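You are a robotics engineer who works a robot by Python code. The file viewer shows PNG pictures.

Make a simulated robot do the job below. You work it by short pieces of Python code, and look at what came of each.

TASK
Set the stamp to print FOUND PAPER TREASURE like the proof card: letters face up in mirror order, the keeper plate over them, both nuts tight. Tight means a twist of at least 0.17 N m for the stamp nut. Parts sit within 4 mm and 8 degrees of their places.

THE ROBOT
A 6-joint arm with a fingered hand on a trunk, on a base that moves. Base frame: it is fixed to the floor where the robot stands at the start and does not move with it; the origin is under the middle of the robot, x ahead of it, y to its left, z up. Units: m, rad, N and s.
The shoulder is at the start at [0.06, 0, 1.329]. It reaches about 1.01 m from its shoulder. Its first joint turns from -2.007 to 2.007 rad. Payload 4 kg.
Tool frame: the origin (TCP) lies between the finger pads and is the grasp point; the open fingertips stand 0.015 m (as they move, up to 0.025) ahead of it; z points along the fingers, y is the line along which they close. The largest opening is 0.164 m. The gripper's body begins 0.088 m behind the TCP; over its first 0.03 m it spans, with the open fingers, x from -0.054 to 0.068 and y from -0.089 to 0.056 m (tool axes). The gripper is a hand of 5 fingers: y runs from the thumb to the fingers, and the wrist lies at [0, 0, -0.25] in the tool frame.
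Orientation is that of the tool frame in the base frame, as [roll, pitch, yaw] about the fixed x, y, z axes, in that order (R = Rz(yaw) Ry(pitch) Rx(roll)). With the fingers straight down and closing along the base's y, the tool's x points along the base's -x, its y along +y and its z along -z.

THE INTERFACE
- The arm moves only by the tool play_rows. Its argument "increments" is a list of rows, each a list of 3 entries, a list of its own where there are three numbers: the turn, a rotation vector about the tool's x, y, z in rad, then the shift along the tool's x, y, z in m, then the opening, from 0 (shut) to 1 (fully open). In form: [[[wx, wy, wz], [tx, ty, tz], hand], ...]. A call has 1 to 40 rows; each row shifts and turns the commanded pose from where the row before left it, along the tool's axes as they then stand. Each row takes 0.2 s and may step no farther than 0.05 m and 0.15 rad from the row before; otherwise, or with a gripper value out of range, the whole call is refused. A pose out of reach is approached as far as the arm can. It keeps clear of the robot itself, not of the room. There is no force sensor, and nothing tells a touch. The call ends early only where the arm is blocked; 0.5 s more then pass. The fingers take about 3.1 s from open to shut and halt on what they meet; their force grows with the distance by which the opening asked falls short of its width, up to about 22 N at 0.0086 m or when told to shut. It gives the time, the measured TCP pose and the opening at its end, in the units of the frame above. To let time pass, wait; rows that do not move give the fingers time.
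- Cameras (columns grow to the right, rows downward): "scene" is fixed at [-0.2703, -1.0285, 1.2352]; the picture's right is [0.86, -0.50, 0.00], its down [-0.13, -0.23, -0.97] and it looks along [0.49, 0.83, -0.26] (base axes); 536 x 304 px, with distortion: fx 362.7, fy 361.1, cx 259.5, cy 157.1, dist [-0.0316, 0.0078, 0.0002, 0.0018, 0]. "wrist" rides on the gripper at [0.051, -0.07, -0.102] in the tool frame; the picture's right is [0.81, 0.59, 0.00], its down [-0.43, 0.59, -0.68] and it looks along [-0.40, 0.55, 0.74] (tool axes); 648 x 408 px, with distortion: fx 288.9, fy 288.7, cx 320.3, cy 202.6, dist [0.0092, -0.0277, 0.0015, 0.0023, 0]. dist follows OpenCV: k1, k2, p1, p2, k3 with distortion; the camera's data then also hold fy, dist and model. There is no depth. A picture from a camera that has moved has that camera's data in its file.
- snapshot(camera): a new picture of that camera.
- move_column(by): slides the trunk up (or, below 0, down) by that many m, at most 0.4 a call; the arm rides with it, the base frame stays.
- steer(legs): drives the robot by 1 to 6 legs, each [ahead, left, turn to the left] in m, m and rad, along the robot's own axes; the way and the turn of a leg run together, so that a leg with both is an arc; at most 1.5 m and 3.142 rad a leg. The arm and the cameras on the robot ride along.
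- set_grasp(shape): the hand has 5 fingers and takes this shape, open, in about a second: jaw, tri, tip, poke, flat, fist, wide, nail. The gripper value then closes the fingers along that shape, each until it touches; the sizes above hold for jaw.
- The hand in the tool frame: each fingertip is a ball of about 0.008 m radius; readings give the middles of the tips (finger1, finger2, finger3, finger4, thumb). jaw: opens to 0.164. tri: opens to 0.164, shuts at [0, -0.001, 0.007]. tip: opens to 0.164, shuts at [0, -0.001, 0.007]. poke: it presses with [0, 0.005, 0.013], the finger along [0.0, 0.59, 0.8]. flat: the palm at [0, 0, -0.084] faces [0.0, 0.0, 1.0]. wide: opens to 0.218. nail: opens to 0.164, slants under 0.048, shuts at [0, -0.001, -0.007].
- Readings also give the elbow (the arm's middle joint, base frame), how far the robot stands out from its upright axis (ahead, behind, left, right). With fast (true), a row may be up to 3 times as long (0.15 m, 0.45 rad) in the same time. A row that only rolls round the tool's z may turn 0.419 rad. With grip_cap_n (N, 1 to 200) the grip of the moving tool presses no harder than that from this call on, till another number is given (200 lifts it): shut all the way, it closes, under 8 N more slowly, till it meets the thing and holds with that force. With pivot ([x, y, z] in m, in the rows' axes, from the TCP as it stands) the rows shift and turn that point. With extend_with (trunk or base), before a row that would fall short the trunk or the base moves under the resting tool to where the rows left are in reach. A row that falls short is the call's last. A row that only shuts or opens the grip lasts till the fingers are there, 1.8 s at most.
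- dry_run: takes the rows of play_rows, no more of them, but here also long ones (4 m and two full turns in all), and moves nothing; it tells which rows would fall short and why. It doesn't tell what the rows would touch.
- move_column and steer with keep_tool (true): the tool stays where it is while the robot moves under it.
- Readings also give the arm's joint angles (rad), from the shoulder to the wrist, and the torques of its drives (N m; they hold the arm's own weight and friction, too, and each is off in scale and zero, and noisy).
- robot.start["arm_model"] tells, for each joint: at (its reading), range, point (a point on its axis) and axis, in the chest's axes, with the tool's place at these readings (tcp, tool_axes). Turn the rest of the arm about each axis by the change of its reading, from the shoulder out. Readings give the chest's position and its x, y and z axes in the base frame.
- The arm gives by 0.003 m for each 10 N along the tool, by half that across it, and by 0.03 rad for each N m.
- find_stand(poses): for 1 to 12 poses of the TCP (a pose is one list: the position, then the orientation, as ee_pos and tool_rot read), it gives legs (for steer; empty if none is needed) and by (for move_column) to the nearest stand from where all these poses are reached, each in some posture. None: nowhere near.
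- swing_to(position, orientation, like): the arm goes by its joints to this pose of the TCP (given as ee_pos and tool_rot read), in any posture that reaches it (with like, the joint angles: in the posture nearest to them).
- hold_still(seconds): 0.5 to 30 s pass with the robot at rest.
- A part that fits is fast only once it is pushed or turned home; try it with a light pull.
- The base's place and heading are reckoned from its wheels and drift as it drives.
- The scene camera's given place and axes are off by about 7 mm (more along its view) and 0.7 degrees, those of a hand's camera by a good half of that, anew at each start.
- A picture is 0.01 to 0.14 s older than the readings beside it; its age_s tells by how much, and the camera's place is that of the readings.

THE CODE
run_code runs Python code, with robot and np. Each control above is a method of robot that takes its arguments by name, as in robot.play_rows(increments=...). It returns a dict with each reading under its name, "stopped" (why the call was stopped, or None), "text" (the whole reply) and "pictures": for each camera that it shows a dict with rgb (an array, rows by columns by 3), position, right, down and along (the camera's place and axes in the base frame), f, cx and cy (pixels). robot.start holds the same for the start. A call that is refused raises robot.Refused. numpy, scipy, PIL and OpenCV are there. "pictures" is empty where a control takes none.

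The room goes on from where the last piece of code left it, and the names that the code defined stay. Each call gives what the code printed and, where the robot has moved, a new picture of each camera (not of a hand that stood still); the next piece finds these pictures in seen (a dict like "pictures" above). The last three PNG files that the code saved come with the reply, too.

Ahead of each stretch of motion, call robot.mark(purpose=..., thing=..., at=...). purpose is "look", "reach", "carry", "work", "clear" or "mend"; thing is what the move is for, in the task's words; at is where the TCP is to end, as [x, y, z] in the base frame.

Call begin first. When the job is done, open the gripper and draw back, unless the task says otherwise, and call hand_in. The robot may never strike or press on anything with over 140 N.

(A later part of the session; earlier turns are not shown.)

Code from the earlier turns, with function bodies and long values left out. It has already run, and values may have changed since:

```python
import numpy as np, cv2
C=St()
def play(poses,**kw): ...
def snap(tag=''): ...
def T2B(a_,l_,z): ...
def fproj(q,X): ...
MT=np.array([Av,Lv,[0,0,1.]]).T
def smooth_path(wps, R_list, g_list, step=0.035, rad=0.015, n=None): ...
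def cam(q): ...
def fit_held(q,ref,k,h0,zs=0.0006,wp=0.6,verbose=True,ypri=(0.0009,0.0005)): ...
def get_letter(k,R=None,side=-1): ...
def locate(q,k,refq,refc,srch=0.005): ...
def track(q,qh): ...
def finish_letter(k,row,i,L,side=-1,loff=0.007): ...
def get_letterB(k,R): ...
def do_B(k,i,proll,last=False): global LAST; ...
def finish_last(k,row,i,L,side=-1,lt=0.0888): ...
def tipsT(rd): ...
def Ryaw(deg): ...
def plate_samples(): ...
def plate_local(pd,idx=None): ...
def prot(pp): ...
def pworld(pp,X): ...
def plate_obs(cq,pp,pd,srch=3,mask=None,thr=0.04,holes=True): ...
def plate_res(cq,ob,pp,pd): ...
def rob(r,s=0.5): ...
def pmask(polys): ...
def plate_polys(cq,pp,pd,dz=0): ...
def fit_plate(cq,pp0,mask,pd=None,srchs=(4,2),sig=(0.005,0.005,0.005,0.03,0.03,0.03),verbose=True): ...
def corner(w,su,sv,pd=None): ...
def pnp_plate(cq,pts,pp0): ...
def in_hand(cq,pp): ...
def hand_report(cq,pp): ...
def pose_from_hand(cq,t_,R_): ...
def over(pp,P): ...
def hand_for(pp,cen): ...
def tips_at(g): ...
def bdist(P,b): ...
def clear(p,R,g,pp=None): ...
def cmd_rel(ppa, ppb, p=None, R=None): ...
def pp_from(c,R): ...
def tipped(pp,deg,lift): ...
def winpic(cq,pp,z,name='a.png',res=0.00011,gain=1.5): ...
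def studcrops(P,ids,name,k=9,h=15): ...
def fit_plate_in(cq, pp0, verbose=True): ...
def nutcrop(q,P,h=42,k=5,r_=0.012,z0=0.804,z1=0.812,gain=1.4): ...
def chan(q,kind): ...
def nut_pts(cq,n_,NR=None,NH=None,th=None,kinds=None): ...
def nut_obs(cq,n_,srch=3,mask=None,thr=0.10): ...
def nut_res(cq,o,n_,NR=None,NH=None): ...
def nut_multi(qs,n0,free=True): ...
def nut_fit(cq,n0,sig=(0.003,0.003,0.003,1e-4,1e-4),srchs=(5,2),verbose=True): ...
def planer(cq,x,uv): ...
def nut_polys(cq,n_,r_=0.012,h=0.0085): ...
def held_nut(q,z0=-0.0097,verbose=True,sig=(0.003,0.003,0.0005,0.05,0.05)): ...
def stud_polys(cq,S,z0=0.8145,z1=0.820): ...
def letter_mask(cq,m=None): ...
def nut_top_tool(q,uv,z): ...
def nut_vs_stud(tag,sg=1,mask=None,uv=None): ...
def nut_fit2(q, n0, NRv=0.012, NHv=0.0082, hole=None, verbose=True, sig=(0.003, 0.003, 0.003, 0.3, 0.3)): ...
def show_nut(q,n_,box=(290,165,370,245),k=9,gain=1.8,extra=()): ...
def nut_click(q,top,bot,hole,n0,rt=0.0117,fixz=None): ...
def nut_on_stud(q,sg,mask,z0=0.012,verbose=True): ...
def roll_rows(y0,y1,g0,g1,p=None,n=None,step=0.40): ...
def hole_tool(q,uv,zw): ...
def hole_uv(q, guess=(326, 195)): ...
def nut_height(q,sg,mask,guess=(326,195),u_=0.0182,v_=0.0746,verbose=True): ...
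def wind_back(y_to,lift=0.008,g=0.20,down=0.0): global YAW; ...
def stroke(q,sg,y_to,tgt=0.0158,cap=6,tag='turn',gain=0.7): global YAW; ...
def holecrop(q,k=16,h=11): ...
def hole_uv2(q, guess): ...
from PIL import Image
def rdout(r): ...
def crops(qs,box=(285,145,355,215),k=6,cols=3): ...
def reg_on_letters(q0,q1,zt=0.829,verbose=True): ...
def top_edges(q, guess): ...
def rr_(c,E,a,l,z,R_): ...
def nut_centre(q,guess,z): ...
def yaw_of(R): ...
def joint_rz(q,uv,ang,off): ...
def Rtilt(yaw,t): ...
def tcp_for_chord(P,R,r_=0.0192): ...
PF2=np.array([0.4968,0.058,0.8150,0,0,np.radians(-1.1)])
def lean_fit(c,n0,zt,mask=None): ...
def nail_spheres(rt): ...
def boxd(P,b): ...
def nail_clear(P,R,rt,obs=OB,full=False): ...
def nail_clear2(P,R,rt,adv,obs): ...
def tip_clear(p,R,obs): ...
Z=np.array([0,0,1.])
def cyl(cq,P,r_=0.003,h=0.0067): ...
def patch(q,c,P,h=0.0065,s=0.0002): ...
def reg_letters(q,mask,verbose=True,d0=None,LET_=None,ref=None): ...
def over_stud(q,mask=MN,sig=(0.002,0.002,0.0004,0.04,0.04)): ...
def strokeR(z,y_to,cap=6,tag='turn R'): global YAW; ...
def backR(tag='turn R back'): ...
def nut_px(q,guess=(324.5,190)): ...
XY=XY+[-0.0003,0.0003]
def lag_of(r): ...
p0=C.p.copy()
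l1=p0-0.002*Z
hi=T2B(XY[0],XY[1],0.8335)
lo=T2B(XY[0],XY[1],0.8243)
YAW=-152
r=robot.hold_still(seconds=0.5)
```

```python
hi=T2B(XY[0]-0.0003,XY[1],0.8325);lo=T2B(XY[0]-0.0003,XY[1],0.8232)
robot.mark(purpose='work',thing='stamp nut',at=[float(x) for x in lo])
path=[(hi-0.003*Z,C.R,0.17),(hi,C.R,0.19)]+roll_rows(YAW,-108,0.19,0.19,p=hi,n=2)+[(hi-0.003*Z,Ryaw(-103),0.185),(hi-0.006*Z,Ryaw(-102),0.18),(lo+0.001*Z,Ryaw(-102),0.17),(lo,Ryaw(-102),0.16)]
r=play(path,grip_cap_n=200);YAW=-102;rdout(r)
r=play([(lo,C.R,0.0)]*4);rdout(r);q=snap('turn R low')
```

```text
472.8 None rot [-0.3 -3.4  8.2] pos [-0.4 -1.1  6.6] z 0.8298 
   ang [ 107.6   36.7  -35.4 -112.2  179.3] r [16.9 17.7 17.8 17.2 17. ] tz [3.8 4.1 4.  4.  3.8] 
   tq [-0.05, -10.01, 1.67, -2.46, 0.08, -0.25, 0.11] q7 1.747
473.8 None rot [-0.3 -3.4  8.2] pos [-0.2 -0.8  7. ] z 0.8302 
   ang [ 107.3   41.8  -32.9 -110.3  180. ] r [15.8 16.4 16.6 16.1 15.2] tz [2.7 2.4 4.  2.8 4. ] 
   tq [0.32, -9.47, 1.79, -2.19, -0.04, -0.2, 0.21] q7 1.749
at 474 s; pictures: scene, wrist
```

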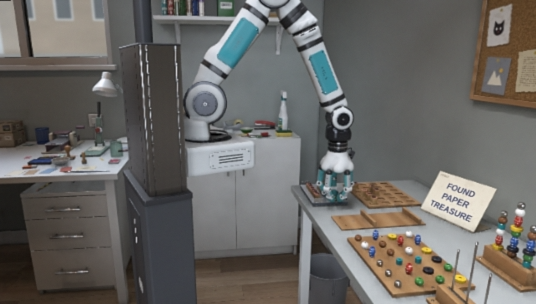

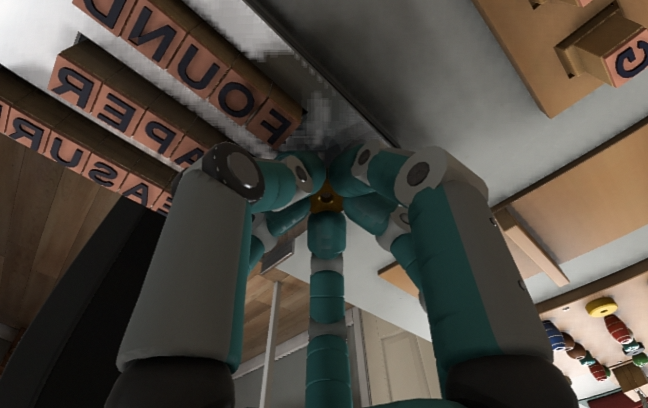

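```python
r=play(roll_rows(YAW,-148,0,0,p=lo,n=2));YAW=-148
rdout(r);print('lag',lag_of(r).round(1));q=snap('turn R tight2')
r=robot.hold_still(seconds=0.5);rdout(r);C.last=r
```

```text
474.8 None rot [-3.6 -2.3 16. ] pos [ 1.5 -1.8  6.2] z 0.8294 
   ang [135.9  60.2  -9.2 -83.5 180.4] r [13.5 15.7 18.8 16.8 12.9] tz [1.6 1.4 2.9 3.5 1.4] 
   tq [0.43, -8.08, 1.83, -0.22, 0.38, 0.66, 0.38] q7 2.539
lag 25.8
475.4 None rot [-3.3 -4.3 15. ] pos [ 1.  -3.1  9.1] z 0.8323 
   ang [ 117.8   37.4  -20.2 -108.1  182.4] r [14.4 13.8 16.5 17.  12.1] tz [2.9 2.  3.5 3.3 2.4] 
   tq [-1.57, -6.47, 1.77, -0.25, 0.41, 0.15, 0.21] q7 2.538
at 475 s; pictures: scene, wrist
```

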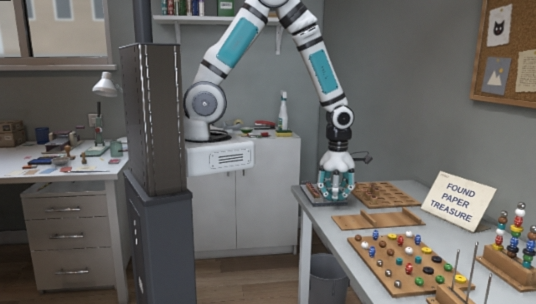

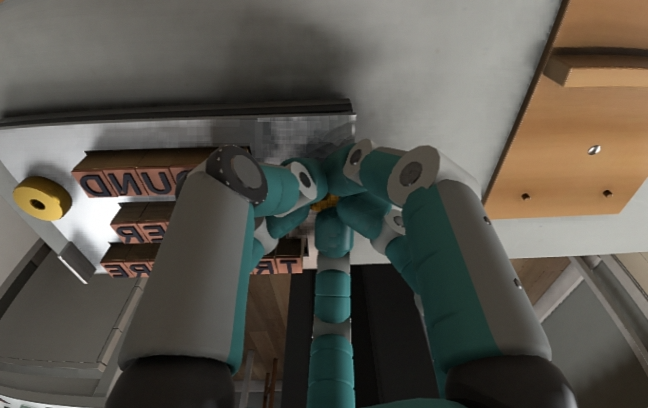

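```python
l2=lo+T2B(-0.0006,0.0006,-0.003)
robot.mark(purpose='work',thing='stamp nut',at=[float(x) for x in l2])
r=play([(l2,C.R,0.0),(l2,Ryaw(-169),0.0)]);YAW=-169
rdout(r);print('lag',lag_of(r).round(1));q=snap('turn R tight3')
r=robot.hold_still(seconds=0.5);rdout(r);C.last=r
```

```text
476.4 None rot [-8.3 -1.1 12.6] pos [ 1.1 -1.6  9.9] z 0.8301 
   ang [ 123.2   49.5  -28.6 -106.4  182.4] r [15.5 18.2 18.6 15.9 12.1] tz [3.  2.7 5.  3.8 2.4] 
   tq [0.82, -4.28, 1.8, 1.04, 0.22, -0.04, 0.34] q7 2.932
lag 9.4
476.9 None rot [-8.7 -3.1 14.6] pos [ 1.2 -1.7  9.9] z 0.8301 
   ang [ 123.2   49.5  -28.6 -106.4  181.8] r [15.5 18.2 18.6 15.9 12.9] tz [3.  2.7 5.  3.8 2.3] 
   tq [0.4, -4.02, 1.82, 0.77, 0.14, 0.04, 0.29] q7 2.929
at 477 s; pictures: scene, wrist
```

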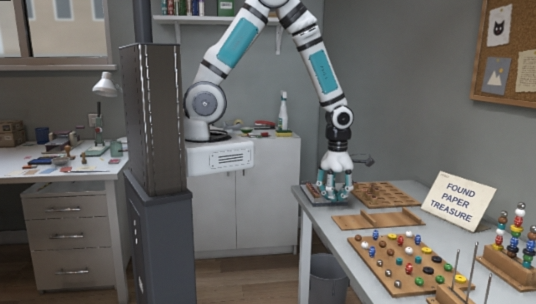

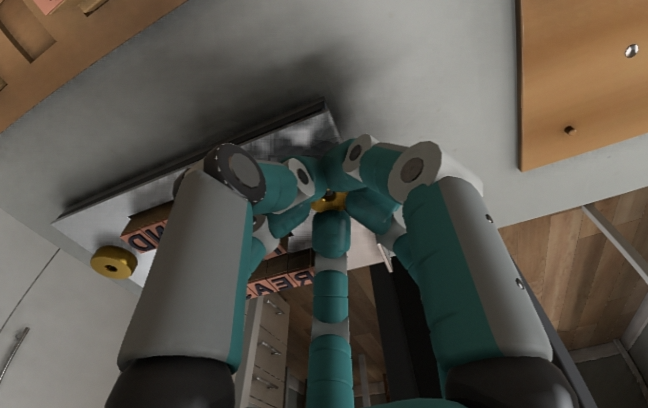

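```python
hi=T2B(XY[0]-0.0008,XY[1],0.8325);lo=T2B(XY[0]-0.0008,XY[1],0.8215)
robot.mark(purpose='work',thing='stamp nut',at=[float(x) for x in lo])
path=[(hi-0.005*Z,C.R,0.12),(hi,C.R,0.19),(hi,C.R,0.195)]+roll_rows(YAW,-104,0.195,0.195,p=hi,n=3)+[(hi-0.003*Z,Ryaw(-98),0.19),(hi-0.006*Z,Ryaw(-96),0.185),(lo+0.002*Z,Ryaw(-96),0.175),(lo,Ryaw(-96),0.16)]+[(lo,Ryaw(-96),0.0)]*4
r=play(path,grip_cap_n=200);YAW=-96;rdout(r)
r=play(roll_rows(YAW,-158,0,0,p=lo,n=3));YAW=-158
rdout(r);print('lag',lag_of(r).round(1));q=snap('turn R tight4')
r=robot.hold_still(seconds=0.5);rdout(r);C.last=r
```

```text
480.0 None rot [-6.4 -2.3  4.4] pos [-0.3 -1.   7.5] z 0.829 
   ang [ 112.1   38.3  -41.5 -109.2  179.3] r [15.4 16.4 17.5 16.1 16.4] tz [2.9 3.  4.4 2.4 2.4] 
   tq [-0.22, -9.12, 1.77, -2.19, -0.05, -0.42, 0.17] q7 1.658
481.1 None rot [-1.9 -4.6 17.6] pos [ 1.1 -1.7  7.2] z 0.8287 
   ang [132.2  73.8  -5.4 -80.7 182.3] r [14.6 16.9 18.2 16.7  9.9] tz [ 2.1  2.3  1.9  1.5 -0.2] 
   tq [1.76, -8.14, 1.8, -0.46, -0.11, 0.16, 0.4] q7 2.714
lag 30.0
481.6 None rot [-0.9 -6.6 12.6] pos [ 0.9 -1.6  7.3] z 0.8288 
   ang [136.8  76.   -2.6 -76.4 182.3] r [15.9 16.2 17.5 16.2  9.9] tz [ 2.9  2.2  2.6  1.4 -0.2] 
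   tq [1.47, -7.62, 1.8, -0.62, -0.23, 0.24, 0.36] q7 2.717
at 482 s; pictures: scene, wrist
```

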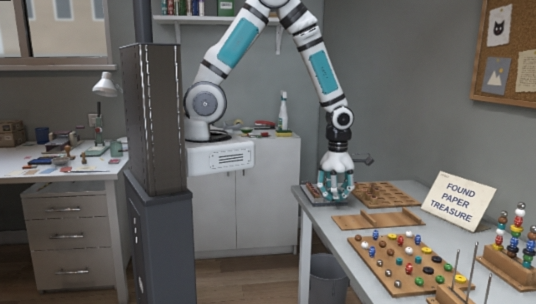

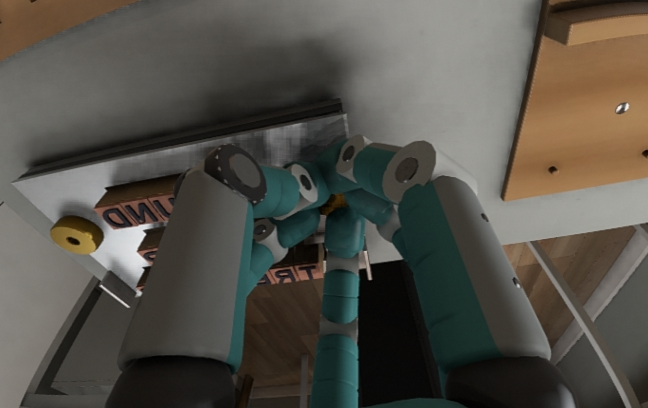

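```python
p0=C.p.copy();tg=T2B(0.505,0.035,0.955)
robot.mark(purpose='clear',thing='stamp nut',at=[float(x) for x in tg])
path=[(p0+0.006*Z,C.R,0.10),(p0+0.011*Z,C.R,0.17),(p0+0.016*Z,C.R,0.21),(p0+0.024*Z,C.R,0.24),(p0+0.036*Z,C.R,0.30)]
s=smooth_path([p0+0.036*Z,p0+0.07*Z,tg],[C.R,C.R],[0.30,1.0],n=11)
path+=[(p,R,0.30+0.7*(i+1)/11) for i,(p,R,g) in enumerate(s)]
r=play(path);rdout(r);print(r['opening']);q=snap('final')
Image.fromarray(q['rgb']).resize((1296,816),Image.BICUBIC).save('v.png')
```

```text
485.3 None rot [-4.   5.6  3.5] pos [ 1.1 -1.6  1.2] z 0.9562 
   ang [ 108.2   36.   -35.9 -107.8  179.7] r [58.5 57.6 57.8 58.5 58.7] tz [6.5 6.5 7.3 6.9 6.8] 
   tq [0.49, -11.7, 1.77, -7.78, 0.11, -0.07, 0.12] q7 2.855
0.1015
at 485 s; pictures: scene, wrist, v.png
```

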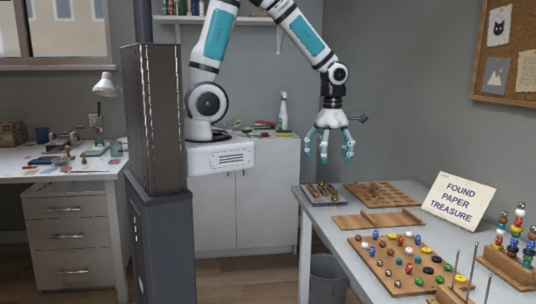

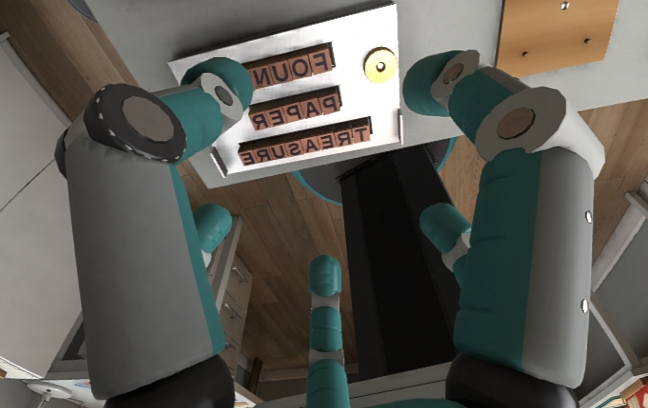

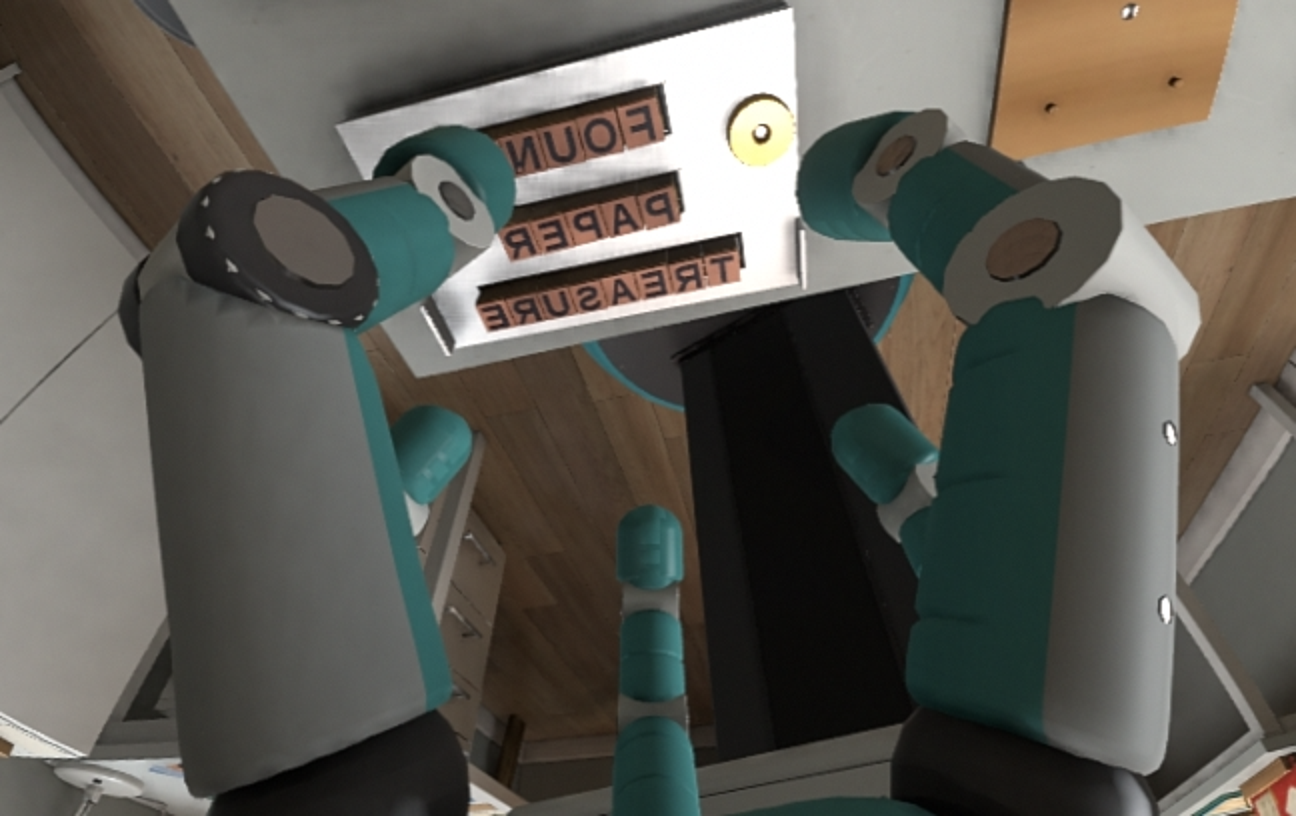

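```python
r=robot.hold_still(seconds=2.0);C.last=r;print(r['opening']);q=snap('final2');c=cam(q)
m=np.zeros((408,648),np.float32);cv2.fillPoly(m,[np.array([[0,0],[198,0],[190,170],[230,350],[230,408],[0,408]]),np.array([[478,0],[648,0],[648,408],[440,408]])],1)
ppf,oa=fit_plate(c,PF2,letter_mask(c,m),srchs=(6,3,2),sig=(0.003,0.003,0.002,0.006,0.006,0.02))
a_=np.arange(0.57,0.425,-0.00016);l_=np.arange(0.16,-0.045,-0.00016);A,L=np.meshgrid(a_,l_,indexing='ij')
uv=fproj(c,np.c_[A.ravel(),L.ravel(),0*A.ravel()+ppf[2]+0.0143]@MT.T).astype(np.float32).reshape(*A.shape,2)
o=cv2.remap(q['rgb'],uv[...,0],uv[...,1],cv2.INTER_CUBIC)
Image.fromarray(o[:,::-1]).save('print_view.png')
sc=robot.snapshot(camera='scene')['pictures']['scene']['rgb'];s0=robot.start['pictures']['scene']['rgb']
Image.fromarray(np.vstack([s0[150:304,280:536],sc[150:304,280:536]])).resize((1024,1232),Image.BICUBIC).save('scene_cmp.png')
```

```text
0.1637
plate [0.4965 0.0596 0.8161] tilt deg [-0.23 -0.3 ] yaw -1.25 n 318 med 0.11
at 488 s; pictures: scene, wrist, print_view.png, scene_cmp.png
```

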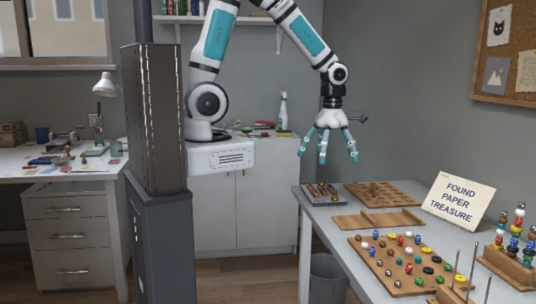

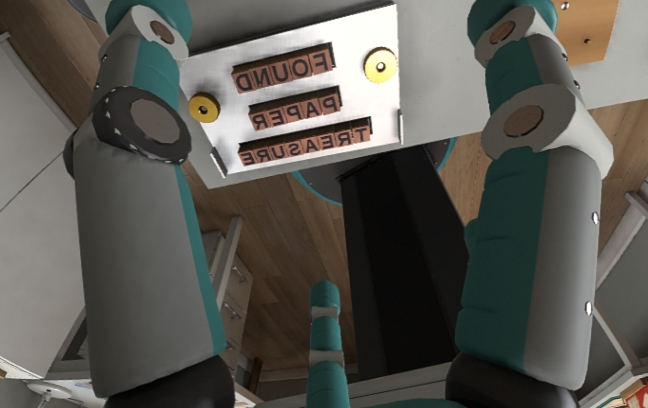

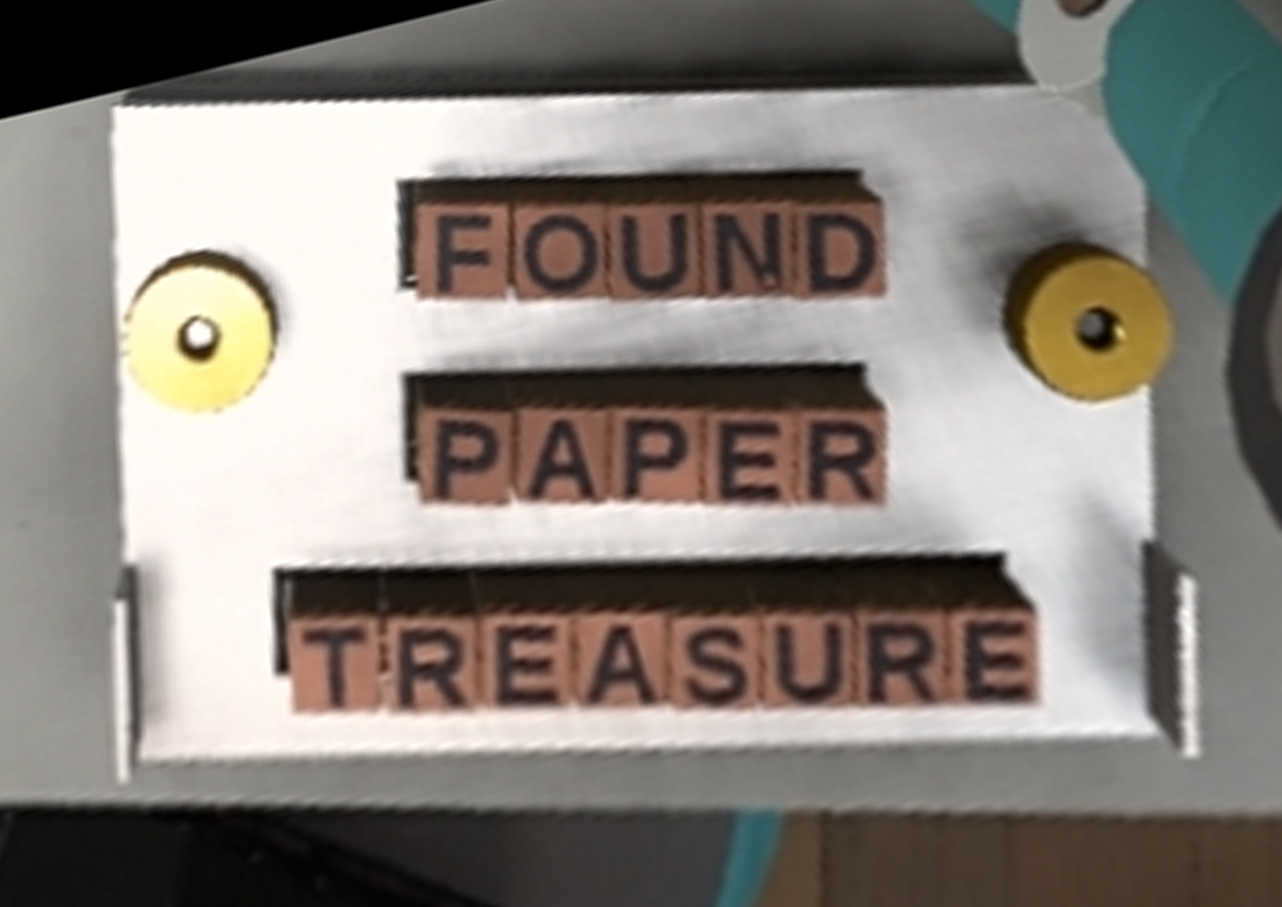

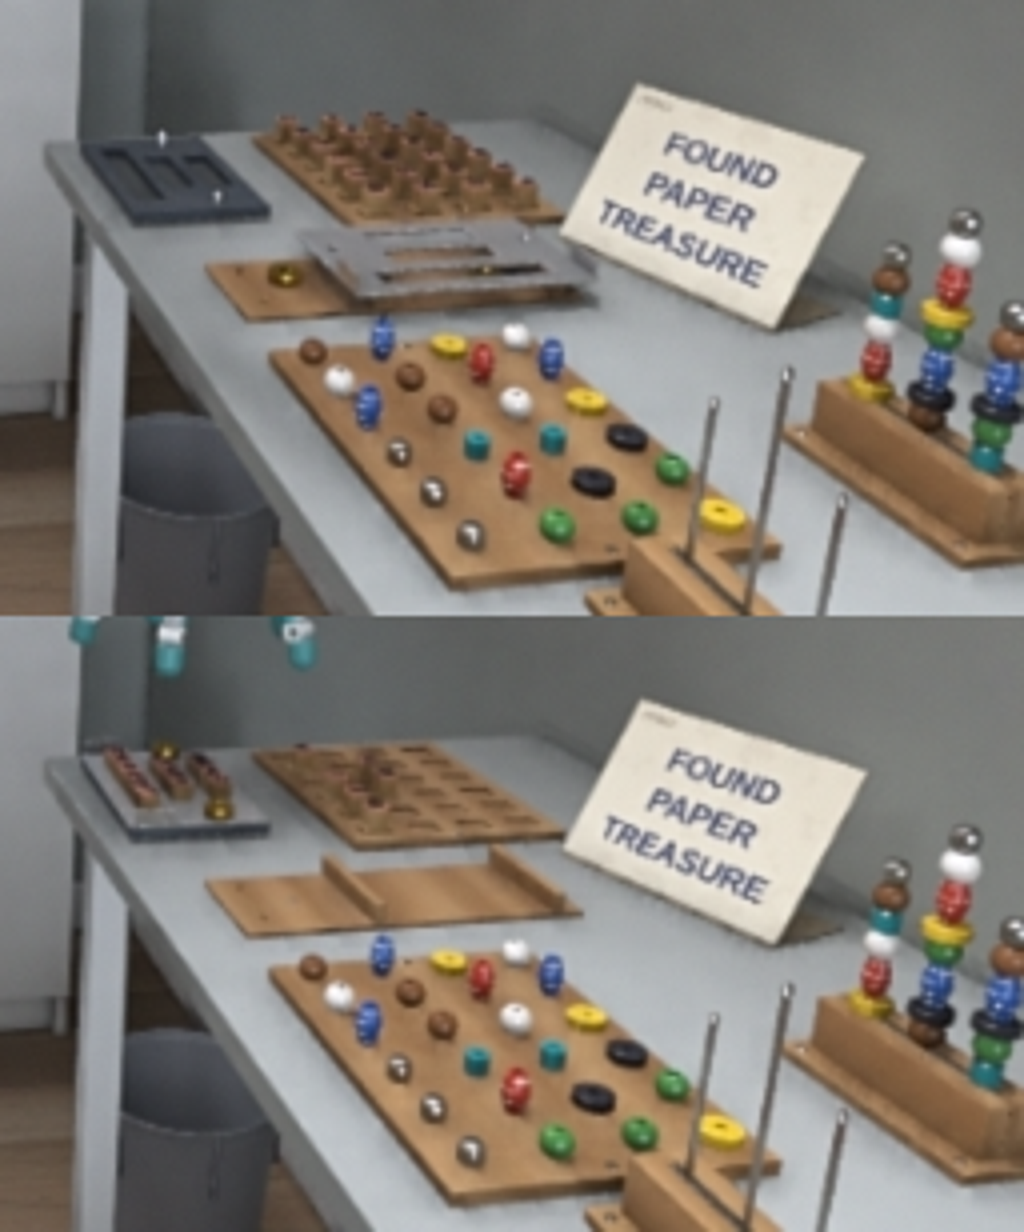

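Request:
hand_in()

```text
Handed in.
```

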